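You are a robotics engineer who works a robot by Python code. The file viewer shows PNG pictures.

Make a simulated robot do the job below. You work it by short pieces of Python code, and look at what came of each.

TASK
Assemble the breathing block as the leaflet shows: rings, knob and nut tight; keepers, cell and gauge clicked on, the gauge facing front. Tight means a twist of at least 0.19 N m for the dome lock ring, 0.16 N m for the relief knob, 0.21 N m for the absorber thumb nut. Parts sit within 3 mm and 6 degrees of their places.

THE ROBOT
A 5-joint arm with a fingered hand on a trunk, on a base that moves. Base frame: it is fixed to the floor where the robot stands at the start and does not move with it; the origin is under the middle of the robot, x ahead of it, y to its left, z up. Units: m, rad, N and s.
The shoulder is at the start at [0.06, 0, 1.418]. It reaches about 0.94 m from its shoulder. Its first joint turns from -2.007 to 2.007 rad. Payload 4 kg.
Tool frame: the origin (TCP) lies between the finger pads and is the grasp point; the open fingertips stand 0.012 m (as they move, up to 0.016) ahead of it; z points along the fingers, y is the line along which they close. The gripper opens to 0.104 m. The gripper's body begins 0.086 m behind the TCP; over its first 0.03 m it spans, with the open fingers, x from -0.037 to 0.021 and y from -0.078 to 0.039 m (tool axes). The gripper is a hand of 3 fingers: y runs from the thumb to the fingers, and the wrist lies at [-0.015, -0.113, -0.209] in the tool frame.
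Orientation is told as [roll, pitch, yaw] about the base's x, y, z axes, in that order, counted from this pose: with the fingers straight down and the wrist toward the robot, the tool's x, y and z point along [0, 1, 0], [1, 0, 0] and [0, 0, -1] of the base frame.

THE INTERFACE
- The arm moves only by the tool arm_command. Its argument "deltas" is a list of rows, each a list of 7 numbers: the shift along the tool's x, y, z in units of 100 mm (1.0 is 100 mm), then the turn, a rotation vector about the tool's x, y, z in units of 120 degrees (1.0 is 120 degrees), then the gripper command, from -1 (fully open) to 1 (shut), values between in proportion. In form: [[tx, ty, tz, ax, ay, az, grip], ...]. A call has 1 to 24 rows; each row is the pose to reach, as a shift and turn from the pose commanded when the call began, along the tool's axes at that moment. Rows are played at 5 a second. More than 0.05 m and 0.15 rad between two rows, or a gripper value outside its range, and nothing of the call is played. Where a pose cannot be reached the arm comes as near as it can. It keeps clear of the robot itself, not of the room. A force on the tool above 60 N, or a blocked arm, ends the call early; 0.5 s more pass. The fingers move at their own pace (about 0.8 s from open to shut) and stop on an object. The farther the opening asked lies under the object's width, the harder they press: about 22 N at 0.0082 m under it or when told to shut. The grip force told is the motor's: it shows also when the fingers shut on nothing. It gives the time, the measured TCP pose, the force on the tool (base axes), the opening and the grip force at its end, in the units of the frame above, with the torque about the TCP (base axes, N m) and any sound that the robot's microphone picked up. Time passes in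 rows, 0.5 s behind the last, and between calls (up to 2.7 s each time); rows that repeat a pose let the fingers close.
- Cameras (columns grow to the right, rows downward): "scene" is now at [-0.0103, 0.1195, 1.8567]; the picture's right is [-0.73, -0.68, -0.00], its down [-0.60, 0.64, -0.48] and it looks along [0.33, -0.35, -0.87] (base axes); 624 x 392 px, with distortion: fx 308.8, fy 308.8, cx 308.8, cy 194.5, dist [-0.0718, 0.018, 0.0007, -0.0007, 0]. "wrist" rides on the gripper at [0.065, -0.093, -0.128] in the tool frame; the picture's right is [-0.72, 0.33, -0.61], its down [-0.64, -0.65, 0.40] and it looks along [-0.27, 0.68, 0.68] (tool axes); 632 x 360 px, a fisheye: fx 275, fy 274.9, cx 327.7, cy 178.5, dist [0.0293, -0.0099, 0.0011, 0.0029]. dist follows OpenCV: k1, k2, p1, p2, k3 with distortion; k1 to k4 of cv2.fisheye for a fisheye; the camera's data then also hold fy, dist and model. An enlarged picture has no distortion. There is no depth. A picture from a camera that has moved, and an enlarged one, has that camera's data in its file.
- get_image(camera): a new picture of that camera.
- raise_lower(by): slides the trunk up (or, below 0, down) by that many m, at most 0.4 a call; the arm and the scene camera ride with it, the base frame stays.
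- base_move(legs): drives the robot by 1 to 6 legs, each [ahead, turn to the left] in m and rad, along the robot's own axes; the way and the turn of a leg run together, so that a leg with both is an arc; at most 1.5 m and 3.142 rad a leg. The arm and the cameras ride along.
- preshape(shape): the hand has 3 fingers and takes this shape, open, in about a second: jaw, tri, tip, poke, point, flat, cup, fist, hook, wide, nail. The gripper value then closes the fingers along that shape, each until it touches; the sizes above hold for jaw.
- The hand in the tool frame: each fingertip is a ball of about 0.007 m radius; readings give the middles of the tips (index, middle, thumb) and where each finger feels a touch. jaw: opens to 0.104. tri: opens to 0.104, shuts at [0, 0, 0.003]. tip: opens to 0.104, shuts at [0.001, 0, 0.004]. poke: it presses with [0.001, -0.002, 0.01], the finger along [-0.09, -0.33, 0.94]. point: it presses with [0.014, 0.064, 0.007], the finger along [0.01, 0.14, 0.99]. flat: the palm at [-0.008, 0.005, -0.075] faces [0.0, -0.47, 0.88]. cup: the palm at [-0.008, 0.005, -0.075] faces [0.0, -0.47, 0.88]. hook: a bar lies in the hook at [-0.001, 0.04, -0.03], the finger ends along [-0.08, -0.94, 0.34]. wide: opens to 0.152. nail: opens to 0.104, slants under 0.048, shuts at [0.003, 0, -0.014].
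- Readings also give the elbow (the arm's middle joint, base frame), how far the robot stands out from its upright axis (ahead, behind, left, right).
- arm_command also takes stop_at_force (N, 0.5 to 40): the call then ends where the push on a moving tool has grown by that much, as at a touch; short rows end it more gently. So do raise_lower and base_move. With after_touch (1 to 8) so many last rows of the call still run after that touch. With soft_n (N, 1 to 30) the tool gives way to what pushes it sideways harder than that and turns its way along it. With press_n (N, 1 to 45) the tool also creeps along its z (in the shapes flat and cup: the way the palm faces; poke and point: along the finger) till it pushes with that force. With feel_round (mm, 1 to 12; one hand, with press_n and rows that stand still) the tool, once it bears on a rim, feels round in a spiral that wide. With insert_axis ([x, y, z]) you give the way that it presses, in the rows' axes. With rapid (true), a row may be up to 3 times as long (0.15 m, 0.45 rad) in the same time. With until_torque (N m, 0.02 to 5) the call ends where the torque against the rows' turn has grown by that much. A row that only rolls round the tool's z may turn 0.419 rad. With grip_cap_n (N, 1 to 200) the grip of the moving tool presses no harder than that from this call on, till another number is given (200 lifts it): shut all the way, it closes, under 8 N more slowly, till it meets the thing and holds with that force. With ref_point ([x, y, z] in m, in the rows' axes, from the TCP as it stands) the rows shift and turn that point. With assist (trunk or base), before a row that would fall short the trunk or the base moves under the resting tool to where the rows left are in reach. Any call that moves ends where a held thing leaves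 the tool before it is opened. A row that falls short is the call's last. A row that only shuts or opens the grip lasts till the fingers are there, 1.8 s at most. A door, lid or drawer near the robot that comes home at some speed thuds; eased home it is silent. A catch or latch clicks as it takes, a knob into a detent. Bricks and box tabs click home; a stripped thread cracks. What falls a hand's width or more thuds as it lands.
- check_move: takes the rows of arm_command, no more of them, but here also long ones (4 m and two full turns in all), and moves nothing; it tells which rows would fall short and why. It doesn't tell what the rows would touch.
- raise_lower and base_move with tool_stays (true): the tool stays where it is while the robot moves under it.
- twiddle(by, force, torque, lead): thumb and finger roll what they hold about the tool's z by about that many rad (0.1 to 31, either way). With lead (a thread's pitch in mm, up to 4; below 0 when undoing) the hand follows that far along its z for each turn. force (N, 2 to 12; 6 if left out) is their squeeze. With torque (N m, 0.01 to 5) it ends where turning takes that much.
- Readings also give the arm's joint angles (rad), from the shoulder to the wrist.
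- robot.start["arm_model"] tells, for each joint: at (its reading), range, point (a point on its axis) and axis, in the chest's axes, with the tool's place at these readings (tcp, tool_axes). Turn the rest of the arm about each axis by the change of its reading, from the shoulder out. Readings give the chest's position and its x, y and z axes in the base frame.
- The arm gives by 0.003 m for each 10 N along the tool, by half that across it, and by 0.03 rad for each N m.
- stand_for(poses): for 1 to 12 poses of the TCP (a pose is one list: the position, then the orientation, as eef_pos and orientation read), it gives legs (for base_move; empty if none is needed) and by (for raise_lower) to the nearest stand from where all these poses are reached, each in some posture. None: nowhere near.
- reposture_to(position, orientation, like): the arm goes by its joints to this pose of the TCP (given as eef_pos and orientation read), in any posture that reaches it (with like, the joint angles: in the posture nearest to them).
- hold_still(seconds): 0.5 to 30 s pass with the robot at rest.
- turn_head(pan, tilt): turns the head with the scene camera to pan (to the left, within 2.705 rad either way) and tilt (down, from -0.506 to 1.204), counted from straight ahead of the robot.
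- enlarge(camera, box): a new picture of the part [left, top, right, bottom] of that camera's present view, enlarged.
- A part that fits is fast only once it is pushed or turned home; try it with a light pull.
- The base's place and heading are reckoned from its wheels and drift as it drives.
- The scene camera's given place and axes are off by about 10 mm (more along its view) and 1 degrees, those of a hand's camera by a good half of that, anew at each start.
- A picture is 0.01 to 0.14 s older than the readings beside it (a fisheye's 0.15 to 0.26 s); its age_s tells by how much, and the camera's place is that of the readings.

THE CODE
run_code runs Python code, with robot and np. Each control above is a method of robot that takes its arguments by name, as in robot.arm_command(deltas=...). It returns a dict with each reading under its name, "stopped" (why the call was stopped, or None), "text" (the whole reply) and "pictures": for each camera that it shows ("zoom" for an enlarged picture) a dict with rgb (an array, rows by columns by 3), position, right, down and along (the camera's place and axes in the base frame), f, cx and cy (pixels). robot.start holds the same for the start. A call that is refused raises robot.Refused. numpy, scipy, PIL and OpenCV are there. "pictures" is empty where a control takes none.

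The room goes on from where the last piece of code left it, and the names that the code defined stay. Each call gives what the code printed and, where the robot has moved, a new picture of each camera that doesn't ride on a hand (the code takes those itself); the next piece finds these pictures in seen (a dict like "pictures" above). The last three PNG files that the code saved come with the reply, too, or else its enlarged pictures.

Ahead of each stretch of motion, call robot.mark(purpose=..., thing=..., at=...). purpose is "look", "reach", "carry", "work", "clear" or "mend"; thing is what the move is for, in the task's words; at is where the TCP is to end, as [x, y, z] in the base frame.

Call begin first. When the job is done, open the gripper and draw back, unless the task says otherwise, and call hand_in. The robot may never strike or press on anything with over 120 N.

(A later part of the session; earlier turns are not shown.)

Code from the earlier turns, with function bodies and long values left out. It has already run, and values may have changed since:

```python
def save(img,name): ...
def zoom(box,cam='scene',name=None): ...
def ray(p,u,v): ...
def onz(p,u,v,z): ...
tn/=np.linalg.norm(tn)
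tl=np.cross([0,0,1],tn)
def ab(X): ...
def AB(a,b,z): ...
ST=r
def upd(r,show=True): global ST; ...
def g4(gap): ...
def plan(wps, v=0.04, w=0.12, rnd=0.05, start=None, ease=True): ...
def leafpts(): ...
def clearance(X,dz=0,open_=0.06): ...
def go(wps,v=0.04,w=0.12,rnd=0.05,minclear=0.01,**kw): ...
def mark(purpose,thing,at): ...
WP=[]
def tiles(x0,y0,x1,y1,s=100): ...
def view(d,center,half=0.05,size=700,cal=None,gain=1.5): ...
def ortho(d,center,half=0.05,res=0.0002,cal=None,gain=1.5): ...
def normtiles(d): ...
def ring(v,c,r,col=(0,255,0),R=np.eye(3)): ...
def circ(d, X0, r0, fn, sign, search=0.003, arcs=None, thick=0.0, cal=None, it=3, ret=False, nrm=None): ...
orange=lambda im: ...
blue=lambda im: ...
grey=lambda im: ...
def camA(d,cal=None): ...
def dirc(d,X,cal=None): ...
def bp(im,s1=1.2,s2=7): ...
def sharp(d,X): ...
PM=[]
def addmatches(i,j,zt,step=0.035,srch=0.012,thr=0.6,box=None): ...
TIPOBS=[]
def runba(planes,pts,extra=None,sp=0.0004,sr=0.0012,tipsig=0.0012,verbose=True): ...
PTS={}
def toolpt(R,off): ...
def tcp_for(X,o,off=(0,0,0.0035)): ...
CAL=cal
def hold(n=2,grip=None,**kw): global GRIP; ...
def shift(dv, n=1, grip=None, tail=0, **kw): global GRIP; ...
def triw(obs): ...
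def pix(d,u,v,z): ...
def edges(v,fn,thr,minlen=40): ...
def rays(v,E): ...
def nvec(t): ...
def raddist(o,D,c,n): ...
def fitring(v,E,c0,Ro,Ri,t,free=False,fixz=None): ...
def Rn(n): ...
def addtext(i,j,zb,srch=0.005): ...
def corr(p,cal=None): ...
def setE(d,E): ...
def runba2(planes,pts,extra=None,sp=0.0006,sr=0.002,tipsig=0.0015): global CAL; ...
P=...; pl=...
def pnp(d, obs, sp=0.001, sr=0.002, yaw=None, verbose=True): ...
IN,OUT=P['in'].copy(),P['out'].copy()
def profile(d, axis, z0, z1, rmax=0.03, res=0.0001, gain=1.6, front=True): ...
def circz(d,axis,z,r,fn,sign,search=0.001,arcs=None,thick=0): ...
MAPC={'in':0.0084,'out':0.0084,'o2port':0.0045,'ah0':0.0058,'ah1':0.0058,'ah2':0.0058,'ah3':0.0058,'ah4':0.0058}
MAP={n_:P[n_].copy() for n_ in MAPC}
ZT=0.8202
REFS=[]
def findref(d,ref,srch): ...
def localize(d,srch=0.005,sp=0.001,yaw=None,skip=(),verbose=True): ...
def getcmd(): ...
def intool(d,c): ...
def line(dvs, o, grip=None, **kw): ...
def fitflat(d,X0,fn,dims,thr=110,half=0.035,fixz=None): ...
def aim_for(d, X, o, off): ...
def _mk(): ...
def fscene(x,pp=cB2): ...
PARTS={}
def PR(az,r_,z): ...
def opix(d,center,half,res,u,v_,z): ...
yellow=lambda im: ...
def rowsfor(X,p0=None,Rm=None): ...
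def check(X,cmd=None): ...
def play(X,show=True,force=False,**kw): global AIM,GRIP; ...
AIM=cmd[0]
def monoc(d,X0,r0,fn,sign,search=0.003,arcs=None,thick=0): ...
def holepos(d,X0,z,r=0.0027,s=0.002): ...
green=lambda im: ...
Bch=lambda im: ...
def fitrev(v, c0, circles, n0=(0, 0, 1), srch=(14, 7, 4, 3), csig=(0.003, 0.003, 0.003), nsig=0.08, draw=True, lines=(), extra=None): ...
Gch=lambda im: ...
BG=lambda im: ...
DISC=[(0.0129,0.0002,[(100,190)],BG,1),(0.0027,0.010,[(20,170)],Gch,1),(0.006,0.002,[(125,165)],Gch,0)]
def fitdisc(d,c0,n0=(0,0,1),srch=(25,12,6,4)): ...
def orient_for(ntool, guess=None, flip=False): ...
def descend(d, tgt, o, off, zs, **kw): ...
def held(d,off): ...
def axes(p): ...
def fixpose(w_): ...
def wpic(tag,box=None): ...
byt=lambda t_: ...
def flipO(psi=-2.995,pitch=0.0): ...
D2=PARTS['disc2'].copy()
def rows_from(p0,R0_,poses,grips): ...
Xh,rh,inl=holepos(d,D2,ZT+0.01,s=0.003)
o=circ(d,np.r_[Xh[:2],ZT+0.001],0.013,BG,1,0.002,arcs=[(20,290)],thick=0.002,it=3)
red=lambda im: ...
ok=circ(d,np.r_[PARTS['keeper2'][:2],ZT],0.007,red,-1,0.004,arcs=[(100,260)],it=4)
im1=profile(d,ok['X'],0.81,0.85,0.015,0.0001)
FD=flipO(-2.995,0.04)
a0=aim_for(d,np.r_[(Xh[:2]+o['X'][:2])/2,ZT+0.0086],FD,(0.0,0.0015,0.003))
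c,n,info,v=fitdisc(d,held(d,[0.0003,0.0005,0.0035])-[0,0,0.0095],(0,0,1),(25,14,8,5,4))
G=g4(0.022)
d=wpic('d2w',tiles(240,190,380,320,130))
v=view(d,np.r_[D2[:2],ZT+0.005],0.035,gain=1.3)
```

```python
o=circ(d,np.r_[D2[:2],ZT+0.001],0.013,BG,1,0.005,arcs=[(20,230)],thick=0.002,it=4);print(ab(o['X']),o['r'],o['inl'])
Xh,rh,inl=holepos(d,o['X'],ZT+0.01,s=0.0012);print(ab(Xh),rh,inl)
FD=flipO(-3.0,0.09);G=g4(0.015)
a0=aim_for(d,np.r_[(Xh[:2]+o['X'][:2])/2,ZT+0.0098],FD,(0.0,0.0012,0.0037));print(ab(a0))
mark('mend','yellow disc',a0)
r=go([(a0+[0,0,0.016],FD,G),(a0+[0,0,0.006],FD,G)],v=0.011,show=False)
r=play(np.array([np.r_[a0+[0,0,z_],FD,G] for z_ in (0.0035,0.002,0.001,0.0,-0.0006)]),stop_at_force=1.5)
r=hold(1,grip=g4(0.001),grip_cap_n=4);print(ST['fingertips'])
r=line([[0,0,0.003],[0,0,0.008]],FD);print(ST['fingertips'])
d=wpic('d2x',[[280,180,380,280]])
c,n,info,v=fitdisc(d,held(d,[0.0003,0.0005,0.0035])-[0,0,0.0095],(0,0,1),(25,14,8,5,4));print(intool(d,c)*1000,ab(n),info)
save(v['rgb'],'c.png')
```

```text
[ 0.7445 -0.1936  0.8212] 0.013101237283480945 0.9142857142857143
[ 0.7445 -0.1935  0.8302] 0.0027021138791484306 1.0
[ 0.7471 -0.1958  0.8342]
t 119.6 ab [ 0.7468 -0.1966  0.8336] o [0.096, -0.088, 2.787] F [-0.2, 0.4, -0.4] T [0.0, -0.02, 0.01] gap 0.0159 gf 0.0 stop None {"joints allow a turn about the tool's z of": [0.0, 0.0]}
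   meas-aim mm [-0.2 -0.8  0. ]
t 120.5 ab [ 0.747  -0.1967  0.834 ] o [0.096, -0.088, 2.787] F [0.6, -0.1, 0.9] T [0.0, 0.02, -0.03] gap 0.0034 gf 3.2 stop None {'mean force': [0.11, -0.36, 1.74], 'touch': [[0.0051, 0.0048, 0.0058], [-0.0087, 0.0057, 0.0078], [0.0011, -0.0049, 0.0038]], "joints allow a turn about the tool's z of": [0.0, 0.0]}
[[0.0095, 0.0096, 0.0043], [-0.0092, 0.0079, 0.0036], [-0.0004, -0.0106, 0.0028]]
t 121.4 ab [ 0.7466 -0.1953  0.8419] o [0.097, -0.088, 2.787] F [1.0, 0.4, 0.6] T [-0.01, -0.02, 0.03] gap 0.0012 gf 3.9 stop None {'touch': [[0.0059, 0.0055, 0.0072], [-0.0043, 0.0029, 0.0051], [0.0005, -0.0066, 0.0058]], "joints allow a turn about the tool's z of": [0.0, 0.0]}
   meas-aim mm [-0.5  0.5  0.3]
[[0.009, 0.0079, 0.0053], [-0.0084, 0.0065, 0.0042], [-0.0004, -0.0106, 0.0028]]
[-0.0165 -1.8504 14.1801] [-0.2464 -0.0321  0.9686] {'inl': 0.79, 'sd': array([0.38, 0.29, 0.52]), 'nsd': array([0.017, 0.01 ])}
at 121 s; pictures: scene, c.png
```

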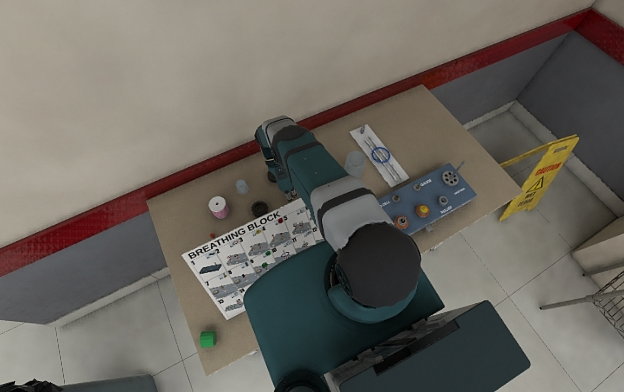

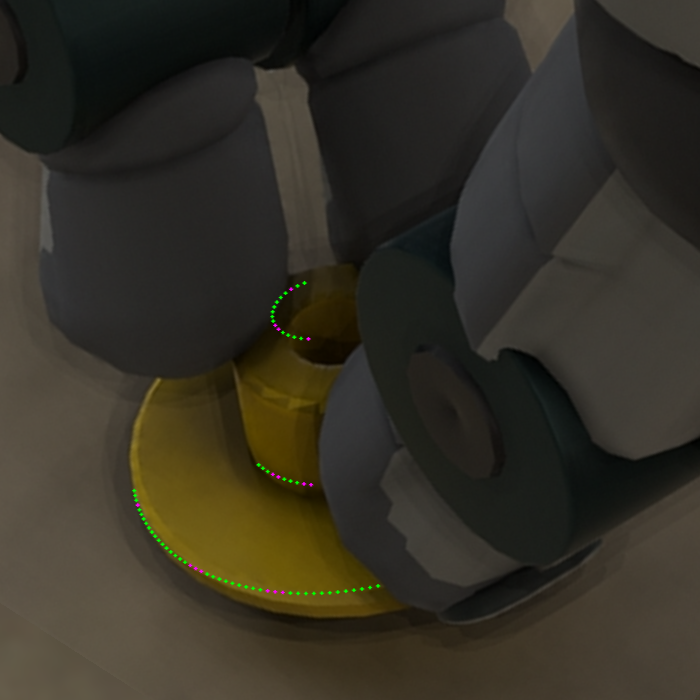

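```python
def fitdisc2(d,top0,tilts=(-0.2,-0.1,0,0.1,0.2),gain=2.0):
    res=[];vv0=view(d,top0-[0,0,0.005],0.02,gain=gain)
    for ta in tilts:
      for tb in tilts:
        n0=tn*ta+tl*tb+[0,0,1];n0/=np.linalg.norm(n0);vv=dict(vv0,rgb=vv0['rgb'].copy())
        c2,n2,info=fitrev(vv,top0-n0*0.01,DISC,n0,srch=(16,10,6,4),csig=(0.001,)*3,nsig=0.2);res.append((info['inl'],c2,n2,vv))
    res.sort(key=lambda t:-t[0])
    for i,c2,n2,_ in res[:4]: print(i,'bottom',(intool(d,c2)*1000).round(1),'top',(intool(d,c2+n2*0.01)*1000).round(1),'n',ab(n2).round(3))
    return res[0][1:]
top=v['position']+ray(v,338,330)*np.linalg.norm(held(d,[0.0005,0.0,0.005])-v['position']);print(intool(d,top)*1000)
c,n,vv=fitdisc2(d,top,(-0.15,0,0.15))
r=upd(robot.hold_still(seconds=1.0));print(ST['fingertips'])
d=wpic('d2y',[[280,180,380,280]])
c2,n2,vv2=fitdisc2(d,held(d,intool(byt('d2x'),c+n*0.01)),(-0.15,0,0.15))
save(np.hstack([vv['rgb'],vv2['rgb']]),'c.png')
```

```text
[ 1.0897 -0.1272  5.3746]
0.92 bottom [-0.5 -1.2 15.6] top [ 0.9 -0.1  5.7] n [-0.032 -0.038  0.999]
0.88 bottom [-0.4 -2.1 15.3] top [ 1.  -0.1  5.6] n [-0.12  -0.029  0.992]
0.88 bottom [-0.6 -1.  16. ] top [0.7 0.1 6.2] n [-0.031 -0.025  0.999]
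0.88 bottom [-0.5 -1.2 15.8] top [0.8 0.1 6. ] n [-0.05  -0.025  0.998]
t 122.4 ab [ 0.7466 -0.1955  0.8421] o [0.097, -0.088, 2.787] F [-0.6, 0.5, 0.2] T [-0.01, 0.0, -0.03] gap 0.0 gf 4.0 stop None {'mean force': [0.06, -0.03, -0.2]}
[[0.0085, 0.0037, 0.0035], [-0.0077, 0.0043, 0.0036], [0.0, -0.0062, 0.0034]]
0.5 bottom [-2.8 -1.5 15.3] top [ 0.1 -1.4  5.7] n [ 0.032 -0.2    0.979]
0.49 bottom [-1.9 -1.7 15.9] top [-0.5 -0.2  6.1] n [-0.077 -0.029  0.997]
0.43 bottom [-0.8 -2.1 15.3] top [-0.5 -0.9  5.4] n [-0.021  0.07   0.997]
0.39 bottom [-0.8 -1.7 16.2] top [-0.6  0.5  6.5] n [-0.119  0.088  0.989]
at 122 s; pictures: scene, c.png
```

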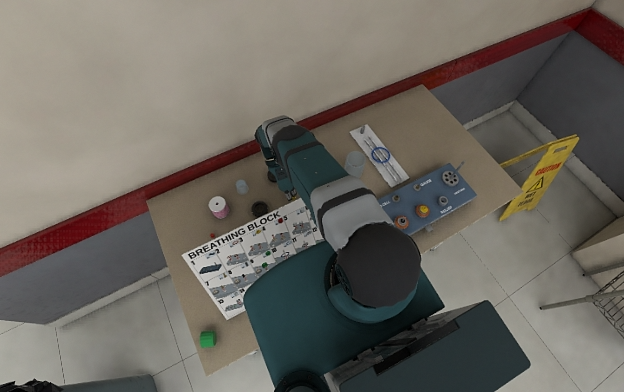

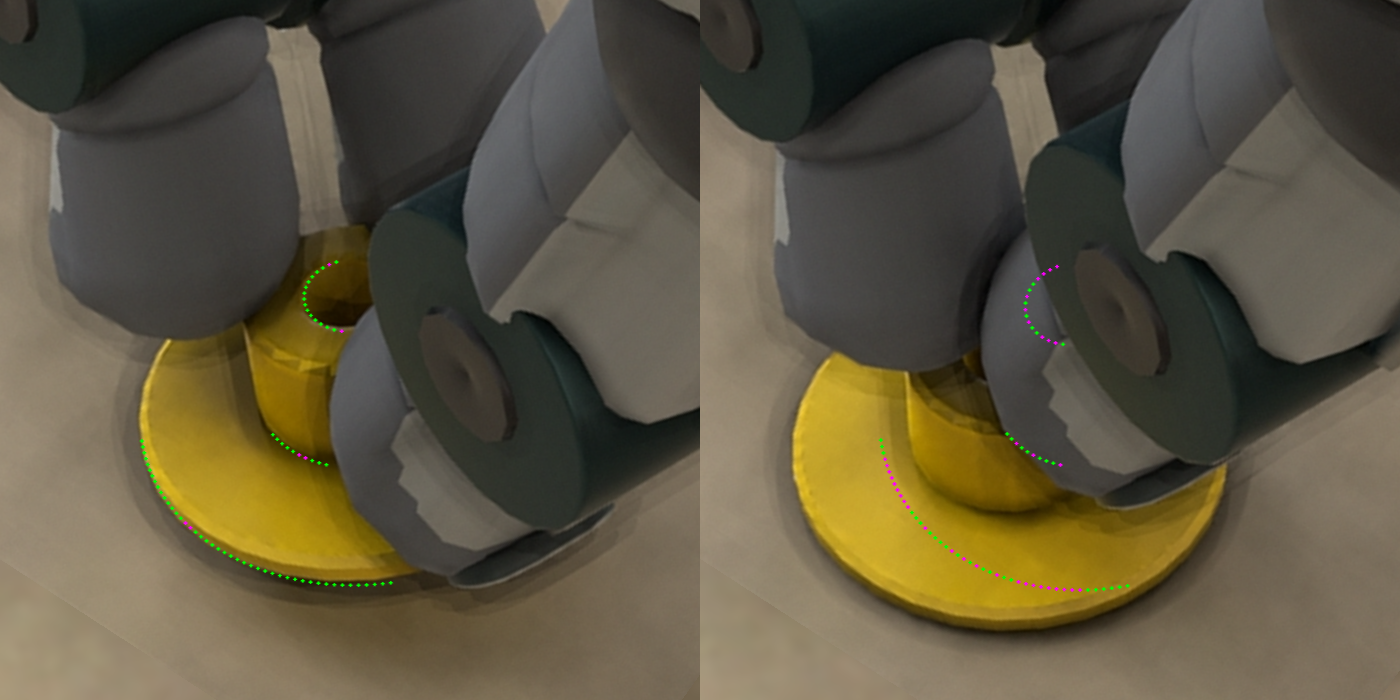

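```python
FN=flipO(-3.0,0.0)
mark('mend','yellow disc',AIM+[0,0,0.02])
r=go([(AIM+[0,0,0.02],FN,g4(0.03))],v=0.012,show=False,grip_cap_n=200)
r=upd(robot.preshape(shape='nail'));GRIP=-1.0;print(r['fingertips'])
G=g4(0.024)
r=hold(1,grip=G);print(r['fingertips'])
d=wpic('nail1',tiles(230,150,410,330,90));save(d['raw']['rgb'],'w.png')
v=view(d,held(d,[0,0,0.0]),0.045,gain=2);save(v['rgb'],'c.png')
```

```text
t 124.4 ab [ 0.7477 -0.1963  0.8629] o [0.085, 0.001, 2.789] F [0.3, 1.1, -0.2] T [-0.02, 0.0, -0.02] gap 0.0949 gf 0.0 stop None {}
[[0.0008, 0.054, 0.0043], [-0.0106, -0.0037, -0.0429], [-0.0003, -0.0598, 0.0017]]
t 126.8 ab [ 0.7477 -0.1963  0.8629] o [0.085, 0.001, 2.789] F [0.1, 0.7, -0.5] T [-0.01, 0.0, -0.03] gap 0.0237 gf 0.0 stop None {'mean force': [-0.02, -0.06, -0.11], "joints allow a turn about the tool's z of": [0.0, 0.0]}
[[0.0015, 0.0177, -0.0144], [-0.0092, -0.0045, -0.0479], [0.002, -0.0209, -0.0146]]
at 127 s; pictures: scene, w.png, c.png
```

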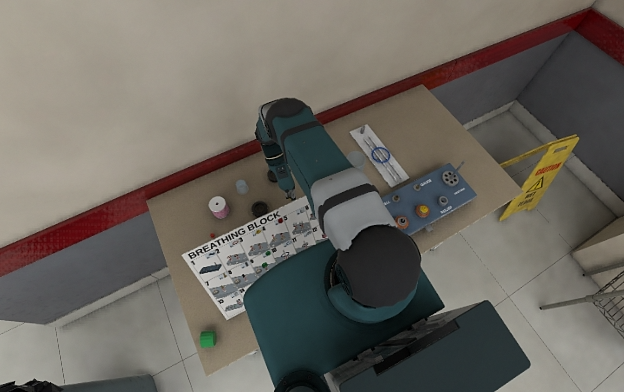

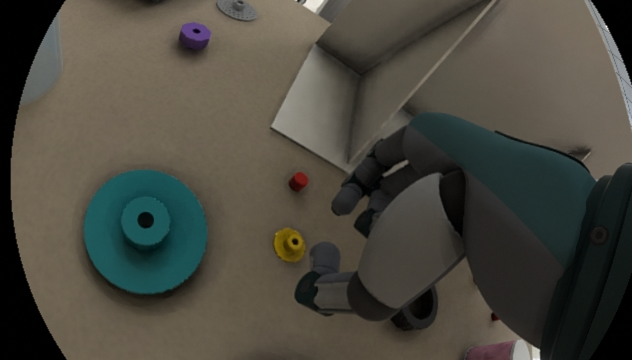

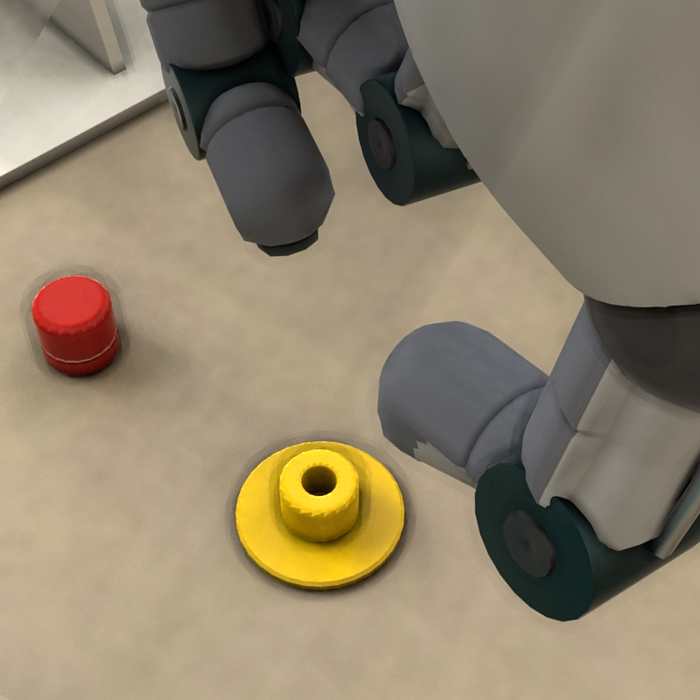

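```python
o=circ(d,np.r_[D2[:2],ZT+0.001],0.013,BG,1,0.006,thick=0.002,it=4);print(ab(o['X']),o['r'],o['inl'])
G=g4(0.035)
a0=aim_for(d,np.r_[o['X'][:2],ZT+0.003],FN,(0.0018,-0.0012,-0.010));print(ab(a0))
r=go([(a0+[0,0,0.03],FN,G),(a0+[0,0,0.009],FN,G)],v=0.012);print(r['fingertips'])
r=hold(4,press_n=3);print(r['fingertips'])
d=wpic('nail2',tiles(270,170,400,300,130))
v=view(d,np.r_[o['X'][:2],ZT+0.005],0.035,gain=2);save(v['rgb'],'c.png')
o=circ(d,o['X'],0.013,BG,1,0.003,arcs=[(40,170)],thick=0.002,it=4);print(intool(d,o['X'])*1000,o['r'],o['inl'])
```

```text
[ 0.7439 -0.1925  0.8212] 0.01119241615511352 0.19166666666666668
[ 0.7428 -0.192   0.8126]
t 128.1 ab [ 0.7441 -0.1919  0.8211] o [0.087, -0.003, 2.798] F [0.4, -0.2, 0.9] T [0.01, 0.04, -0.02] gap 0.0346 gf 0.1 stop None {"joints allow a turn about the tool's z of": [0.0, 0.0]}
   meas-aim mm [ 1.2  0.1 -0.5]
[[0.0029, 0.0236, -0.014], [-0.0085, -0.0044, -0.0466], [0.001, -0.0248, -0.0146]]
t 129.2 ab [ 0.7426 -0.1904  0.8184] o [0.085, -0.003, 2.798] F [-0.1, -0.4, 0.4] T [-0.02, 0.02, 0.01] gap 0.0346 gf 0.0 stop None {'mean force': [0.08, -0.12, 0.04], "joints allow a turn about the tool's z of": [0.0, 0.0]}
[[0.0029, 0.0236, -0.014], [-0.0085, -0.0044, -0.0466], [0.001, -0.0248, -0.0146]]
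[-27.4397  -5.4006  -5.9102] 0.03977509443464024 0.3488372093023256
at 129 s; pictures: scene, c.png
```

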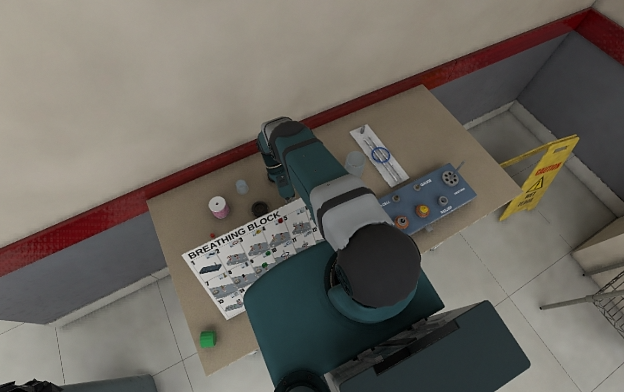

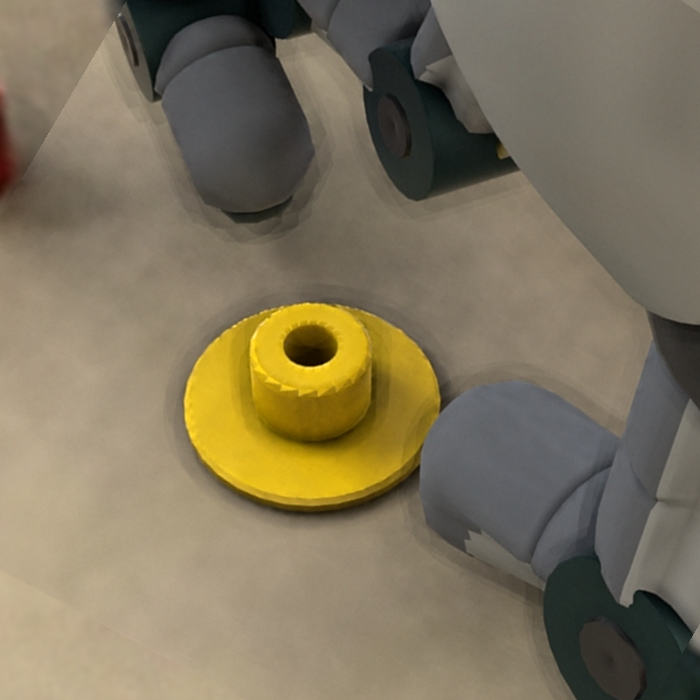

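```python
Xh,rh,inl=holepos(d,onz(v,310,344,ZT+0.01),ZT+0.01,s=0.001);print(ab(Xh),rh,inl,intool(d,Xh-[0,0,0.008])*1000)
o=circ(d,np.r_[Xh[:2],ZT+0.001],0.013,BG,1,0.001,arcs=[(-40,220)],thick=0.002,it=3);print(ab(o['X']),intool(d,o['X'])*1000,o['r'],o['inl'])
print('true-aim',ab(d['p']-getcmd()[0])*1000, ab(d['p']))
```

```text
[ 0.7442 -0.1977  0.8302] 0.002617498003782569 1.0 [ 7.5035 -2.8719 -3.9303]
[ 0.7443 -0.1978  0.8212] [ 7.53   -2.9055 -2.9245] 0.012616143852488312 0.9540229885057471
true-aim [-0.1882  1.3704 -0.1479] [ 0.7426 -0.1902  0.8176]
at 129 s; pictures: scene
```

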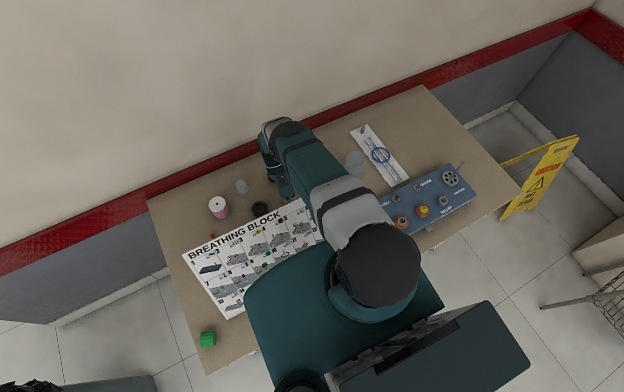

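```python
AIM=getcmd()[0]
a0=aim_for(d,np.r_[o['X'][:2],ZT],FN,(0.0018,-0.0008,-0.0045));print(ab(a0),ab(AIM))
r=go([(a0,FN,G)],v=0.005,show=False)
r=hold(6,press_n=3);AIM=getcmd()[0];print(r['fingertips'])
d=wpic('nail3',tiles(270,170,400,300,130))
v=view(d,np.r_[o['X'][:2],ZT+0.005],0.035,gain=2);save(v['rgb'],'c.png')
o=circ(d,o['X'],0.013,BG,1,0.0015,arcs=[(40,200)],thick=0.002,it=4);print(intool(d,o['X'])*1000,o['r'],o['inl'])
```

```text
[ 0.7439 -0.1976  0.8157] [ 0.7428 -0.1915  0.8178]
t 131.5 ab [ 0.7448 -0.1985  0.8132] o [0.085, -0.002, 2.785] F [-1.1, -0.2, 4.3] T [0.0, -0.06, 0.0] gap 0.0347 gf 0.1 stop None {'mean force': [-0.07, -0.17, 1.14], 'touch': [[0.0047, 0.0204, -0.0073], None, [-0.0022, -0.0283, -0.0072]], "joints allow a turn about the tool's z of": [0.0, 0.0]}
[[0.0029, 0.0236, -0.014], [-0.0085, -0.0044, -0.0466], [0.001, -0.0248, -0.0146]]
[ 0.8057  0.0825 -8.092 ] 0.012778237735295319 0.8113207547169812
at 132 s; pictures: scene, c.png
```

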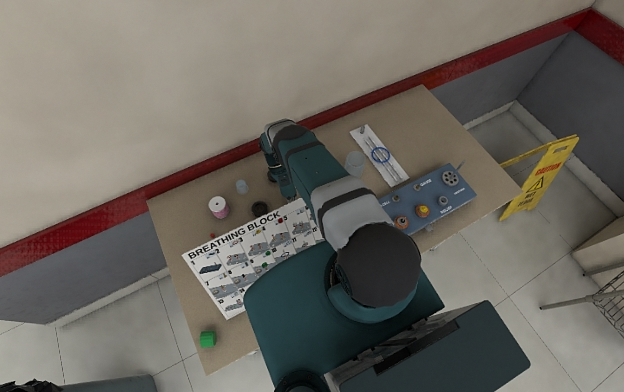

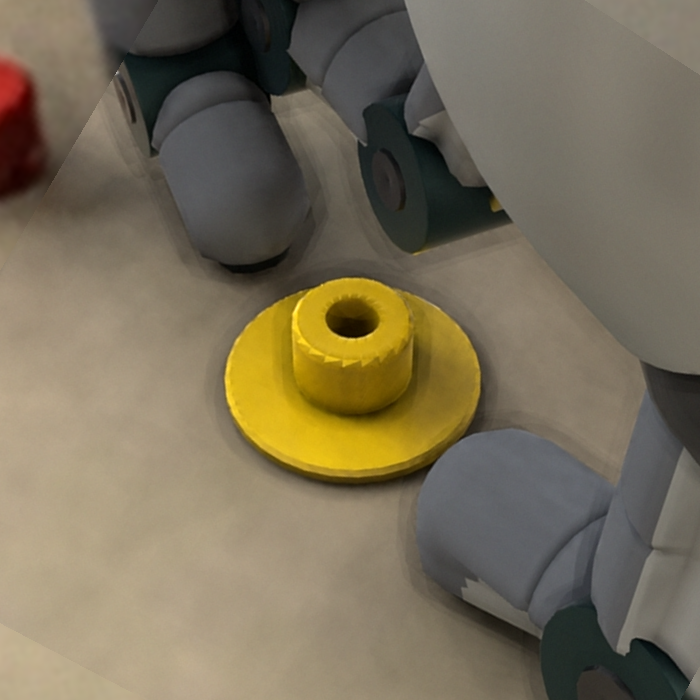

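```python
mark('reach','yellow disc',AIM)
r=hold(3,grip=1.0,grip_cap_n=5,press_n=3);AIM=getcmd()[0];print(r['fingertips'])
d=wpic('nail4',tiles(280,180,400,290,130));v=view(d,np.r_[o['X'][:2],ZT+0.005],0.028,gain=2)
mark('carry','yellow disc',IN)
r=line([[0,0,0.004],[0,0,0.011]],FN);print(r['fingertips'])
d=wpic('nail5',tiles(280,180,400,290,130));v2=view(d,held(d,[0.001,0,-0.012]),0.028,gain=2);save(np.hstack([v['rgb'],v2['rgb']]),'c.png')
```

```text
t 132.6 ab [ 0.7453 -0.1985  0.8136] o [0.083, 0.0, 2.787] F [1.7, -0.5, 3.9] T [-0.01, -0.02, -0.03] gap 0.0195 gf 5.2 stop None {'mean force': [0.8, -0.11, 3.39], 'touch': [[0.0006, 0.0111, -0.0067], None, [-0.0015, -0.0148, -0.0066]], "joints allow a turn about the tool's z of": [0.0, 0.0]}
[[0.0033, 0.0162, -0.0127], [-0.0085, -0.0044, -0.0466], [0.0017, -0.0196, -0.0147]]
t 133.4 ab [ 0.744  -0.1975  0.8243] o [0.085, 0.0, 2.787] F [0.0, -0.4, 0.0] T [-0.02, -0.02, 0.02] gap 0.019 gf 5.2 stop None {'touch': [[0.0, 0.0123, -0.0078], None, [0.0002, -0.0129, -0.0072]], "joints allow a turn about the tool's z of": [0.0, 0.0]}
   meas-aim mm [-0.   0.8  1.1]
[[0.0034, 0.0171, -0.0139], [-0.0099, -0.0028, -0.0545], [0.0035, -0.0189, -0.0137]]
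at 133 s; pictures: scene, c.png
```

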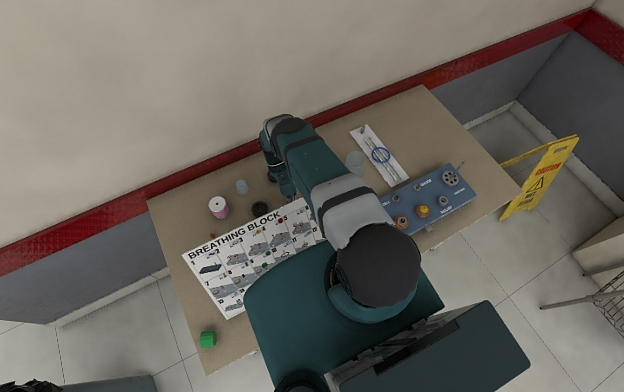

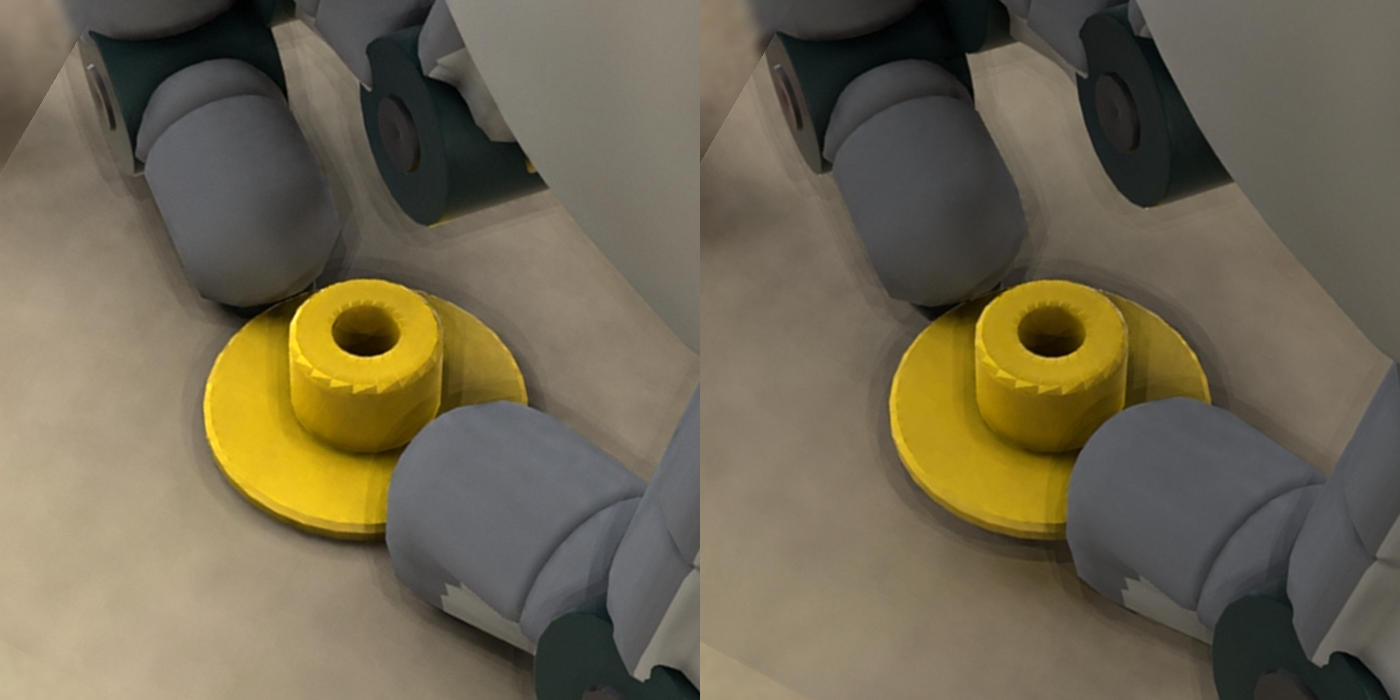

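```python
DISC2=[(0.0129,0.0002,[(95,170)],BG,1),(0.0128,0.0018,[(55,90),(285,320)],BG,1),(0.0027,0.010,[(0,360)],Gch,1),(0.006,0.002,[(125,190)],Gch,0)]
def fitd(d,c0,n0=(0,0,1),srch=(16,10,6,4)):
    v=view(d,np.array(c0)+[0,0,0.005],0.02,gain=1.6);c,n,info=fitrev(v,c0,DISC2,n0,srch=srch,csig=(0.001,)*3);return c,n,info,v
topd=v2['position']+ray(v2,352,331)*np.linalg.norm(held(d,[0.001,0,-0.017])-v2['position'])
c,n,info,v=fitd(d,topd-[0,0,0.01]);DOFF=intool(d,c);DN=d['R'].T@n;print(DOFF*1000,ab(n),info)
hov=tcp_for(np.r_[IN[:2],0.916],FN,DOFF)
wps=[(AIM+[0,0,0.13]+tn*0.01,FN,1),(AB(0.68,-0.36,1.0),FN,1),(hov+[0,0,0.075],FN,1),(hov+[0,0,0.02],FN,1)]
X=plan(wps,0.04,0.13,0.07);X=np.vstack([X,np.r_[hov+[0,0,0.008],FN,1],np.r_[hov,FN,1]]);print(len(X),clearance(X,open_=0.02))
r=play(X)
d=wpic('d2hov',tiles(130,60,420,350,97));save(d['raw']['rgb'],'w.png')
x=localize(d,skip=('in',))
c,n,info,v=fitd(d,held(d,DOFF),d['R']@DN);print(intool(d,c)*1000,ab(n),info,'to go',ab(IN-c)*1000,'true-aim',ab(held(d,[0,0,0])-AIM)*1000)
v=view(d,np.r_[IN[:2],0.908],0.035,gain=1.5);ring(v,np.r_[IN[:2],0.895],0.0084);ring(v,np.r_[IN[:2],0.895],0.011);ring(v,np.r_[IN[:2],0.880],0.023)
save(v['rgb'],'c.png')
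```

```text
[ 2.0078 -2.2732 -7.3528] [ 0.0265 -0.0018  0.9996] {'inl': 0.9, 'sd': array([0.15, 0.17, 0.24]), 'nsd': array([0.005, 0.005])}
18 {'UNREACH': [0.749, -0.198, 0.883], 'upper': 0.179, 'fore': 0.124, 'hand': 0.083, 'cam': 0.183, 'fing': 0.077, 'thumb': 0.141}
Traceback (most recent call last):
  File "code85", line 10, in <module>
    r=play(X)
  File "code50", line 15, in play
    assert all(ikp(x[:3],x[3],x[4])[1] for x in X),'unreachable'
           ~~~^^^^^^^^^^^^^^^^^^^^^^^^^^^^^^^^^^^^
AssertionError: unreachable
at 133 s; pictures: scene
```

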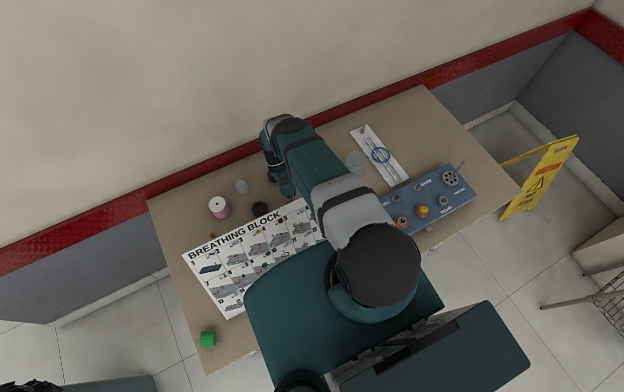

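```python
LASTO=FN
_plan=plan
def plan(wps,v=0.04,w=0.12,rnd=0.05,start=None,ease=True):
    return _plan(wps,v,w,rnd,np.r_[AIM,LASTO,GRIP] if start is None else start,ease)
_play2=play
def play(X,show=True,force=False,**kw):
    global LASTO
    r=_play2(X,show,force,**kw)
    if r['stopped'] or any('out of reach' in k_ for k_ in r):
        i=np.linalg.norm(X[:,:3]-AIM,axis=1).argmin();LASTO=tuple(X[i,3:5])
    else: LASTO=tuple(X[-1,3:5])
    return r
X=plan(wps,0.04,0.13,0.07);X=np.vstack([X,np.r_[hov+[0,0,0.008],FN,1],np.r_[hov,FN,1]]);print(len(X),clearance(X,open_=0.02))
r=play(X)
d=wpic('d2hov',tiles(130,60,420,350,97));save(d['raw']['rgb'],'w.png')
x=localize(d,skip=('in',))
c,n,info,v=fitd(d,held(d,DOFF),d['R']@DN);print(intool(d,c)*1000,ab(n),info,'to go',ab(IN-c)*1000,'true-aim',ab(held(d,[0,0,0])-AIM)*1000)
v=view(d,np.r_[IN[:2],0.908],0.035,gain=1.5);ring(v,np.r_[IN[:2],0.895],0.0084);ring(v,np.r_[IN[:2],0.895],0.011);ring(v,np.r_[IN[:2],0.880],0.023)
save(v['rgb'],'c.png')
```

```text
18 {'upper': 0.177, 'fore': 0.123, 'hand': 0.083, 'cam': 0.183, 'fing': 0.077, 'thumb': 0.141}
t 137.4 ab [ 0.462  -0.4734  0.9085] o [0.085, -0.002, 1.766] F [-0.2, 0.5, 0.6] T [-0.05, 0.05, -0.01] gap 0.0189 gf 5.4 stop None {'touch': [[0.0004, 0.0101, -0.0066], None, [-0.0009, -0.0141, -0.0073]], "joints allow a turn about the tool's z of": [0.0, 0.0]}
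   meas-aim mm [-0.9 -0.8 -0. ]
localize failed [1, 2]
[ 2.0295 -2.0357 -6.3234] [ 0.0038 -0.0264  0.9996] {'inl': 0.95, 'sd': array([0.06, 0.2 , 0.22]), 'nsd': array([0.004, 0.006])} to go [  0.6188  -1.3131 -20.8851] true-aim [-0.4412  1.149   0.8389]
at 137 s; pictures: scene, w.png, c.png
```

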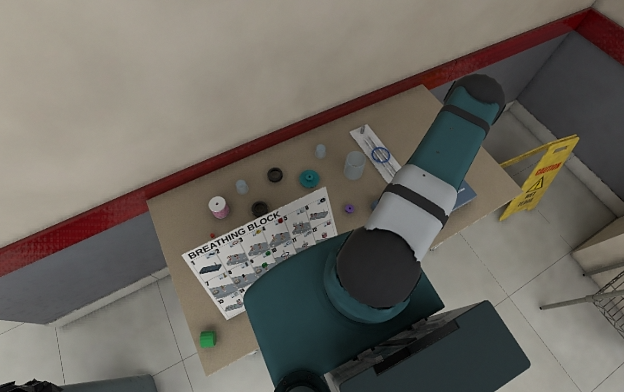

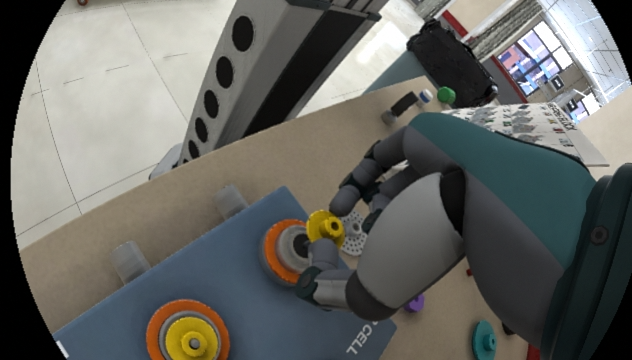

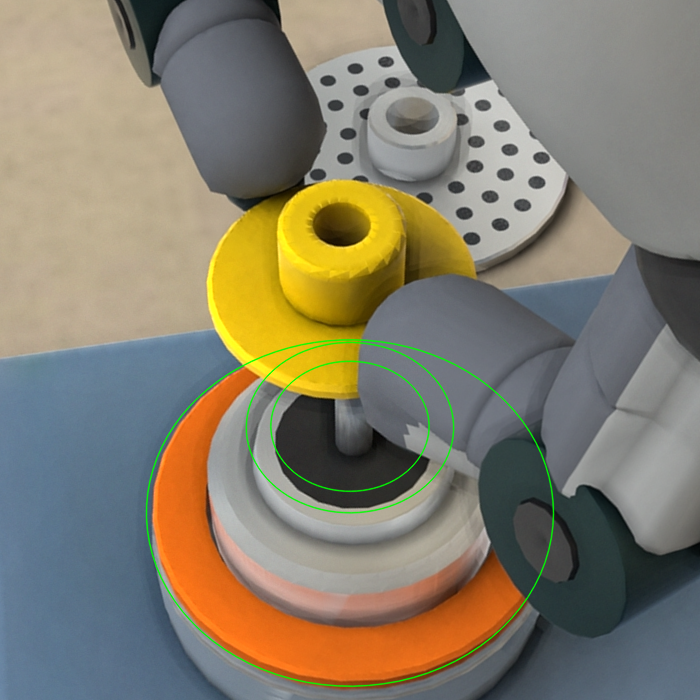

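```python
iv=lambda t_:[i for i,w_ in enumerate(WP) if w_['tag']==t_][-1]
d['z']+=[zoom(b,'wrist') for b in ([330,290,430,360],[140,295,240,360],[30,250,140,360])];normtiles(d)
srcs=[0 if ab(r_[0])[1]>-0.5 else 4 for r_ in REFS[:9]]+[4,4]+[0 if ab(r_[0])[1]>-0.55 else 4 for r_ in REFS[11:]]
for t_ in ('outl','outd','inh','d1hov','d1in','d1in2','d2hov'):
    i=iv(t_);dd=WP[i];n_=0
    for ref,s_ in zip(REFS,srcs):
        if not sharp(dd,ref[0]): continue
        Y,sc_=findref(dd,ref,0.004)
        if sc_>(0.8 if ref[4]==12 else 0.6): PM.append((s_,i,dirc(WP[s_],ref[0]),dirc(dd,Y),'block' if ref[4]==12 else 'table'));n_+=1
    for nm,r_ in MAPC.items():
        if not sharp(dd,MAP[nm]): continue
        o=circ(dd,MAP[nm],r_,grey,1,0.002)
        if o['inl']>0.7 and abs(o['r']-r_)<0.0003: PTS[nm]['obs'].append((i,o['dirc']));n_+=1
    print(t_,n_)
i=iv('d2hov');o=circ(d,IN,0.0084,grey,1,0.003,arcs=[(70,240)],it=4);print(ab(o['X']-IN)*1000,o['r'],o['inl']);PTS['in']['obs'].append((i,o['dirc']))
o=circ(d,np.r_[OUT[:2],0.895],0.0084,grey,1,0.003);
print(addmatches(iv('d2h'),iv('over'),ZT,step=0.02,srch=0.005,box=(0.65,0.82,-0.3,-0.1)),addmatches(iv('nail1'),iv('over'),ZT,step=0.02,srch=0.005,box=(0.65,0.82,-0.3,-0.1)),addmatches(iv('d2hov'),0,ZT,step=0.02,srch=0.005,box=(0.37,0.6,-0.45,-0.26)))
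for n_ in PTS: PTS[n_]['X']=P[n_]
d1_=WP[1];TIPOBS[:]=[(1,d1_['p']+d1_['R']@d1_['tips'][j],t_[2]) for j,t_ in zip((0,2),TIPOBS)]
CAL0=CAL.copy();Es={id(w_):w_.get('E') for w_ in WP}
for w_ in WP: setE(w_,None)
ex=lambda z,p:[(p['in'][2]-p['out'][2])/0.0001,(z['table']-0.8201)/0.0004]+[(p['ah0'][2]-p['ah%d'%i][2])/0.0001 for i in range(1,5)]+[(p['or2'][2]-p[n_][2])/0.0001 for n_ in ('or1','blue')]
cal,pl2,P2=runba(pl,PTS,ex,0.0007,0.0012,0.002)
```

```text
outl 22
outd 20
inh 27
d1hov 17
d1in 15
d1in2 13
d2hov 2
[ 0.0362 -2.183   0.    ] 0.0082793514791841 1.0
13 8 6
cal rot mrad [-1.8965 12.6198  7.4482] +- [1.3419 1.2254 1.7429] shift mm [ 0.5841 -1.3551  3.2727] +- [0.3977 0.4522 0.5495]
planes {'table': np.float64(0.82), 'block': np.float64(0.8706)} [0.0004 0.0004] match med 0.041 259 pt rms 0.032 tips [ 1.2  0.1 -0.3 -0.3 -1.5  0.7]
pose errs rms [1.1761 0.9395 0.7253 0.8368 0.6364 0.5906]
or2 [ 0.6478 -0.5906  0.8354] [0.5 0.6 0.5]
blue [ 0.7452 -0.5938  0.8354] [0.7 0.8 0.5]
or1 [ 0.8183 -0.5897  0.8354] [0.8 0.9 0.5]
in [ 0.4618 -0.4761  0.8953] [0.4 0.4 0.5]
out [ 0.4626 -0.5659  0.8953] [0.4 0.4 0.5]
o2port [ 0.547  -0.5153  0.8873] [0.4 0.4 0.6]
ah0 [ 0.5208 -0.7251  0.8803] [0.6 0.9 0.6]
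ah1 [ 0.5364 -0.734   0.8803] [0.6 0.9 0.6]
ah2 [ 0.5365 -0.7519  0.8803] [0.6 1.  0.6]
ah3 [ 0.5053 -0.7342  0.8803] [0.6 0.9 0.6]
ah4 [ 0.5055 -0.7522  0.8803] [0.6 1.  0.6]
at 137 s; pictures: 988_zoom.png, 989_zoom.png, 990_zoom.png
```

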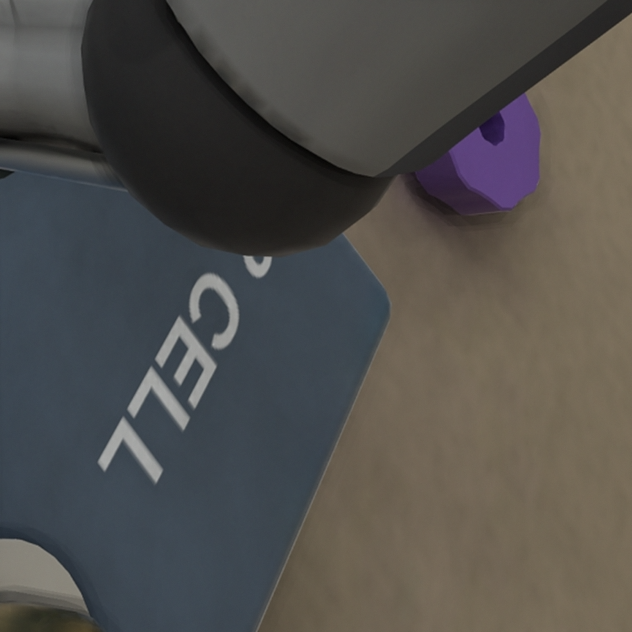

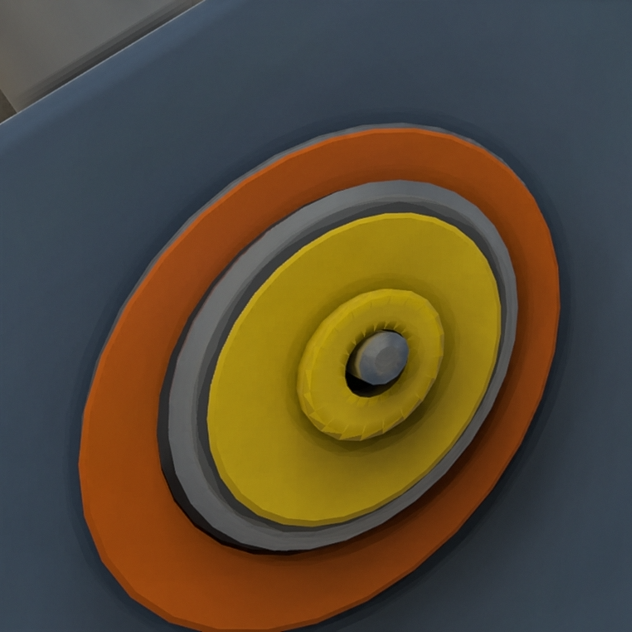

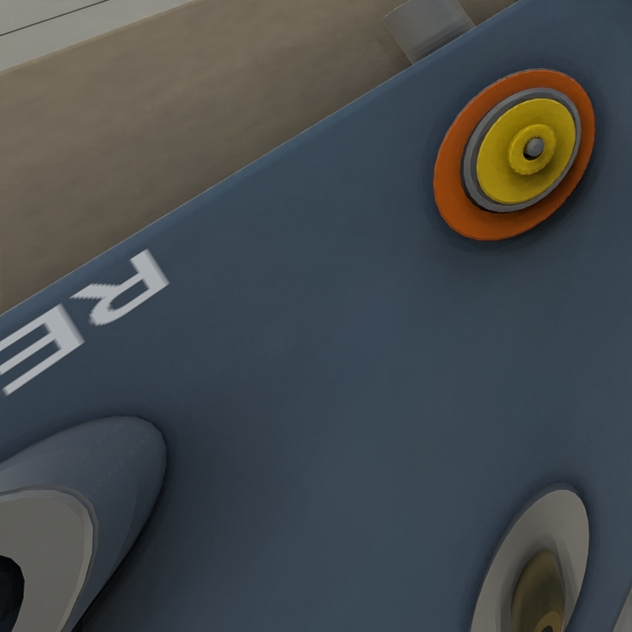

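```python
CAL=cal;P=P2;pl=pl2;ZB=0.8705;ZT=0.8200
for i in (0,4): pnp(WP[i],[(P[nm],dc) for nm in PTS for j,dc in PTS[nm]['obs'] if j==i],sp=0.0007,sr=0.0012)
IN,OUT=P['in'].copy(),P['out'].copy();MAP={n_:P[n_].copy() for n_ in MAPC}
def mkref(src,a,b,blk):
    if blk: X=AB(a,b,ZB);return (X,0.008,0.0002,bp(ortho(src,X,0.008,0.0002,gain=1),1.2,12),12)
    X=AB(a,b,ZT);return (X,0.015,0.0004,bp(ortho(src,X,0.015,0.0004,gain=1)),7)
REFS=[mkref(WP[0] if b>-0.5 else WP[4],a,b,True) for a,b in [(0.549,-0.443),(0.549,-0.459),(0.549,-0.475),(0.549,-0.628),(0.549,-0.643),(0.549,-0.659),(0.465,-0.715),(0.465,-0.73),(0.465,-0.745),(0.43,-0.665),(0.43,-0.65),(0.43,-0.636)]]
REFS+=[mkref(WP[0] if b>-0.55 else WP[4],a,b,False) for a,b in [(0.63,-0.67),(0.63,-0.71),(0.67,-0.67),(0.67,-0.72),(0.72,-0.68),(0.64,-0.77),(0.72,-0.76),(0.78,-0.68),(0.62,-0.51),(0.66,-0.51),(0.62,-0.46),(0.66,-0.43),(0.55,-0.36),(0.56,-0.395),(0.44,-0.385),(0.44,-0.35),(0.44,-0.32),(0.55,-0.33),(0.415,-0.39)]]
def localize(d,srch=0.005,sp=0.0008,yaw=None,skip=(),verbose=True,more=None):
    for rep in range(2):
        obs=[];names=[]
        for n_,ref in enumerate(REFS):
            if not sharp(d,ref[0]): continue
            Y,s=findref(d,ref,srch)
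            if s>(0.8 if ref[4]==12 else 0.6): obs.append((ref[0],dirc(d,Y)));names.append(n_)
        for nm,r_ in MAPC.items():
            if nm in skip or not sharp(d,MAP[nm]) or srch>0.006: continue
            o=circ(d,MAP[nm],r_,grey,1,min(srch,0.003))
            if o['inl']>0.7 and abs(o['r']-r_)<0.0003: obs.append((MAP[nm],o['dirc']));names.append(nm)
        if more: obs+=more(d)
        if len(obs)<2: print('localize failed',names);return None
        x=pnp(d,obs,sp=sp,sr=0.0012,yaw=yaw,verbose=verbose and rep==1);srch=0.002
    if verbose: print('  used',names)
    return x
x=localize(d,skip=('in',),more=lambda d:[(IN,circ(d,IN,0.0084,grey,1,0.003,arcs=[(70,240)],it=4)['dirc'])]*3)
c,n,info,v=fitd(d,held(d,DOFF),d['R']@DN);print(intool(d,c)*1000,ab(n),info,'to go',ab(IN-c)*1000,'true-aim',ab(held(d,[0,0,0])-AIM)*1000)
save(v['rgb'],'c.png')
```

```text
pnp blk1 n 11 rot [-2.7  1.6 -2.1] shift ab [-1.32 -0.5   0.22] res med/max 0.06 0.16
pnp outh n 9 rot [-0.  -1.   0.6] shift ab [ 1.12  0.54 -0.02] res med/max 0.03 0.06
pnp d2hov n 5 rot [-0.3  0.  -0.1] shift ab [-0.95 -0.61  1.29] res med/max 0.05 0.11
  used [2, 11]
[ 1.6627 -1.3836 -6.9682] [ 0.0032 -0.0267  0.9996] {'inl': 0.91, 'sd': array([0.06, 0.2 , 0.22]), 'nsd': array([0.004, 0.006])} to go [  0.8115  -2.4073 -22.4232] true-aim [-1.3905  0.538   2.1278]
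at 137 s; pictures: c.png
```

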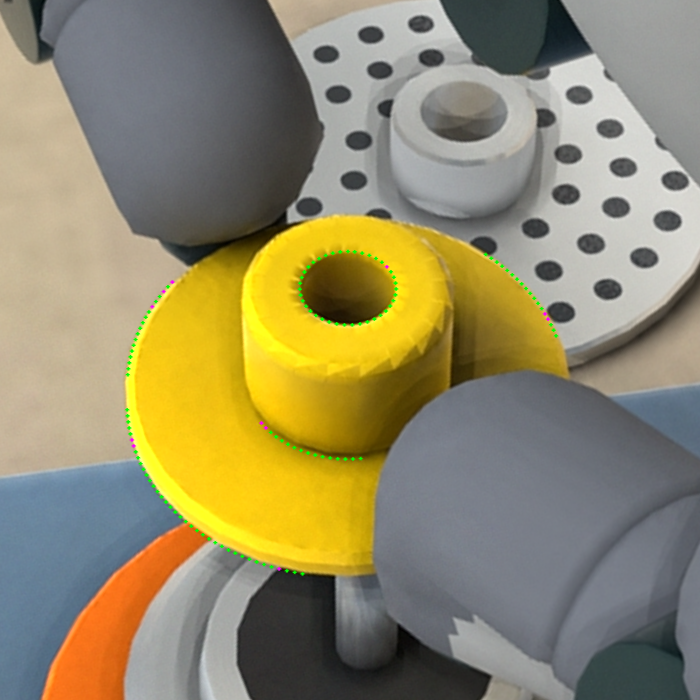

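```python
DOFF=intool(d,c)
r=descend(d,IN,FN,DOFF,[0.9155,0.9135,0.912,0.9105,0.909,0.9065,0.9035,0.900,0.8975,0.896],stop_at_force=1.8)
d=wpic('d2in',tiles(250,170,400,310,150))
v=view(d,np.r_[IN[:2],0.902],0.03,gain=1.5);save(v['rgb'],'c.png');print(ab(held(d,DOFF)))
```

```text
t 139.1 ab [ 0.4638 -0.4758  0.9033] o [0.085, 0.0, 1.766] F [-0.9, -0.8, 0.8] T [0.02, 0.01, -0.01] gap 0.0189 gf 4.7 stop stopped in row 6: the force on the tool changed by as much as was asked; the commanded pose now lies on the row's line, as far along as the tool got {'touch': [[-0.0001, 0.0109, -0.0069], None, [-0.0004, -0.0143, -0.0069]], "joints allow a turn about the tool's z of": [0.0, 0.0], 'stopped in row 6': "the force on the tool changed by as much as was asked; the commanded pose now lies on the row's line, as far along as the tool got"}
   meas-aim mm [ 0.2 -0.8 16.5]
[ 0.4638 -0.477   0.9105]
at 139 s; pictures: scene, c.png
```

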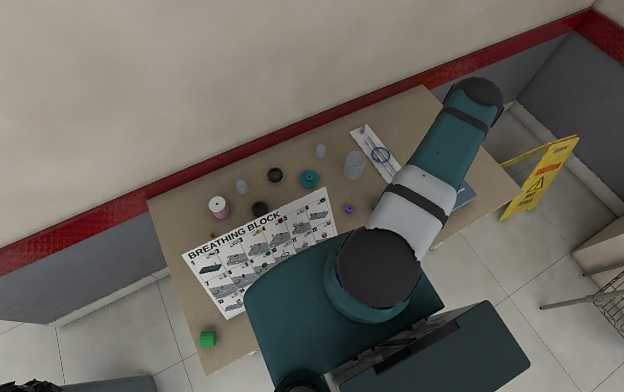

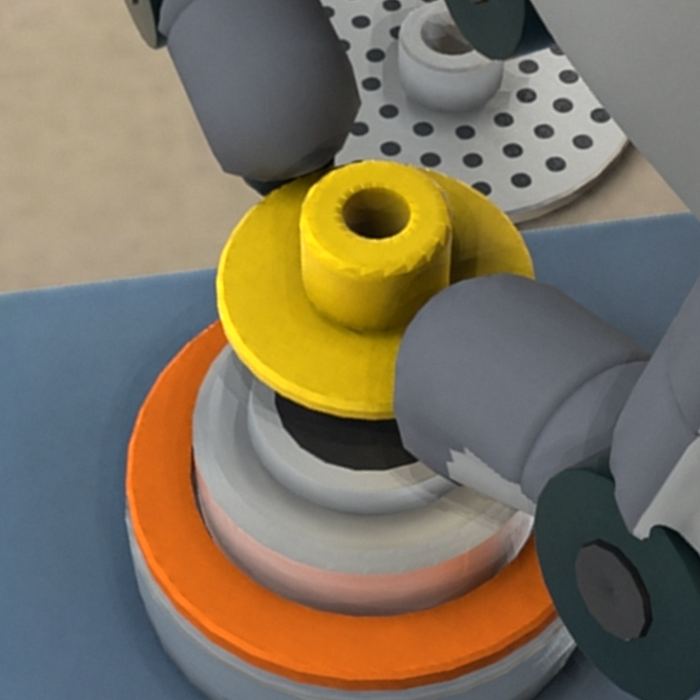

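```python
VALVE=[(0.0084,0.0,[(100,200)],grey,1),(0.016,-0.0058,[(75,110)],orange,1),(0.023,-0.0248,[(125,190)],blue,1)]
def fitvalve(d,ax,model=VALVE,zs=0.0008):
    v=view(d,ax-[0,0,0.008],0.03,gain=1.5);c,n,info=fitrev(v,ax,model,srch=(20,10,5,3),csig=(0.002,0.002,zs),nsig=0.002);return c,info,v
cv_,info,v1=fitvalve(d,IN);print(ab(cv_-IN)*1000,info)
c,n,info,v=fitd(d,held(d,DOFF),d['R']@DN);print(intool(d,c)*1000,ab(n),info,'to go',ab(cv_-c)*1000)
save(np.hstack([v1['rgb'],v['rgb']]),'c.png')
```

```text
[ 1.7929  1.0493 -1.0529] {'inl': 0.89, 'sd': array([0.06, 0.19, 0.31]), 'nsd': array([0.002, 0.002])}
[ 2.3365 -2.2739 -7.8059] [-0.0025 -0.0001  1.    ] {'inl': 0.92, 'sd': array([0.06, 0.21, 0.23]), 'nsd': array([0.004, 0.006])} to go [ -0.0096   3.0046 -17.159 ]
at 139 s; pictures: c.png
```

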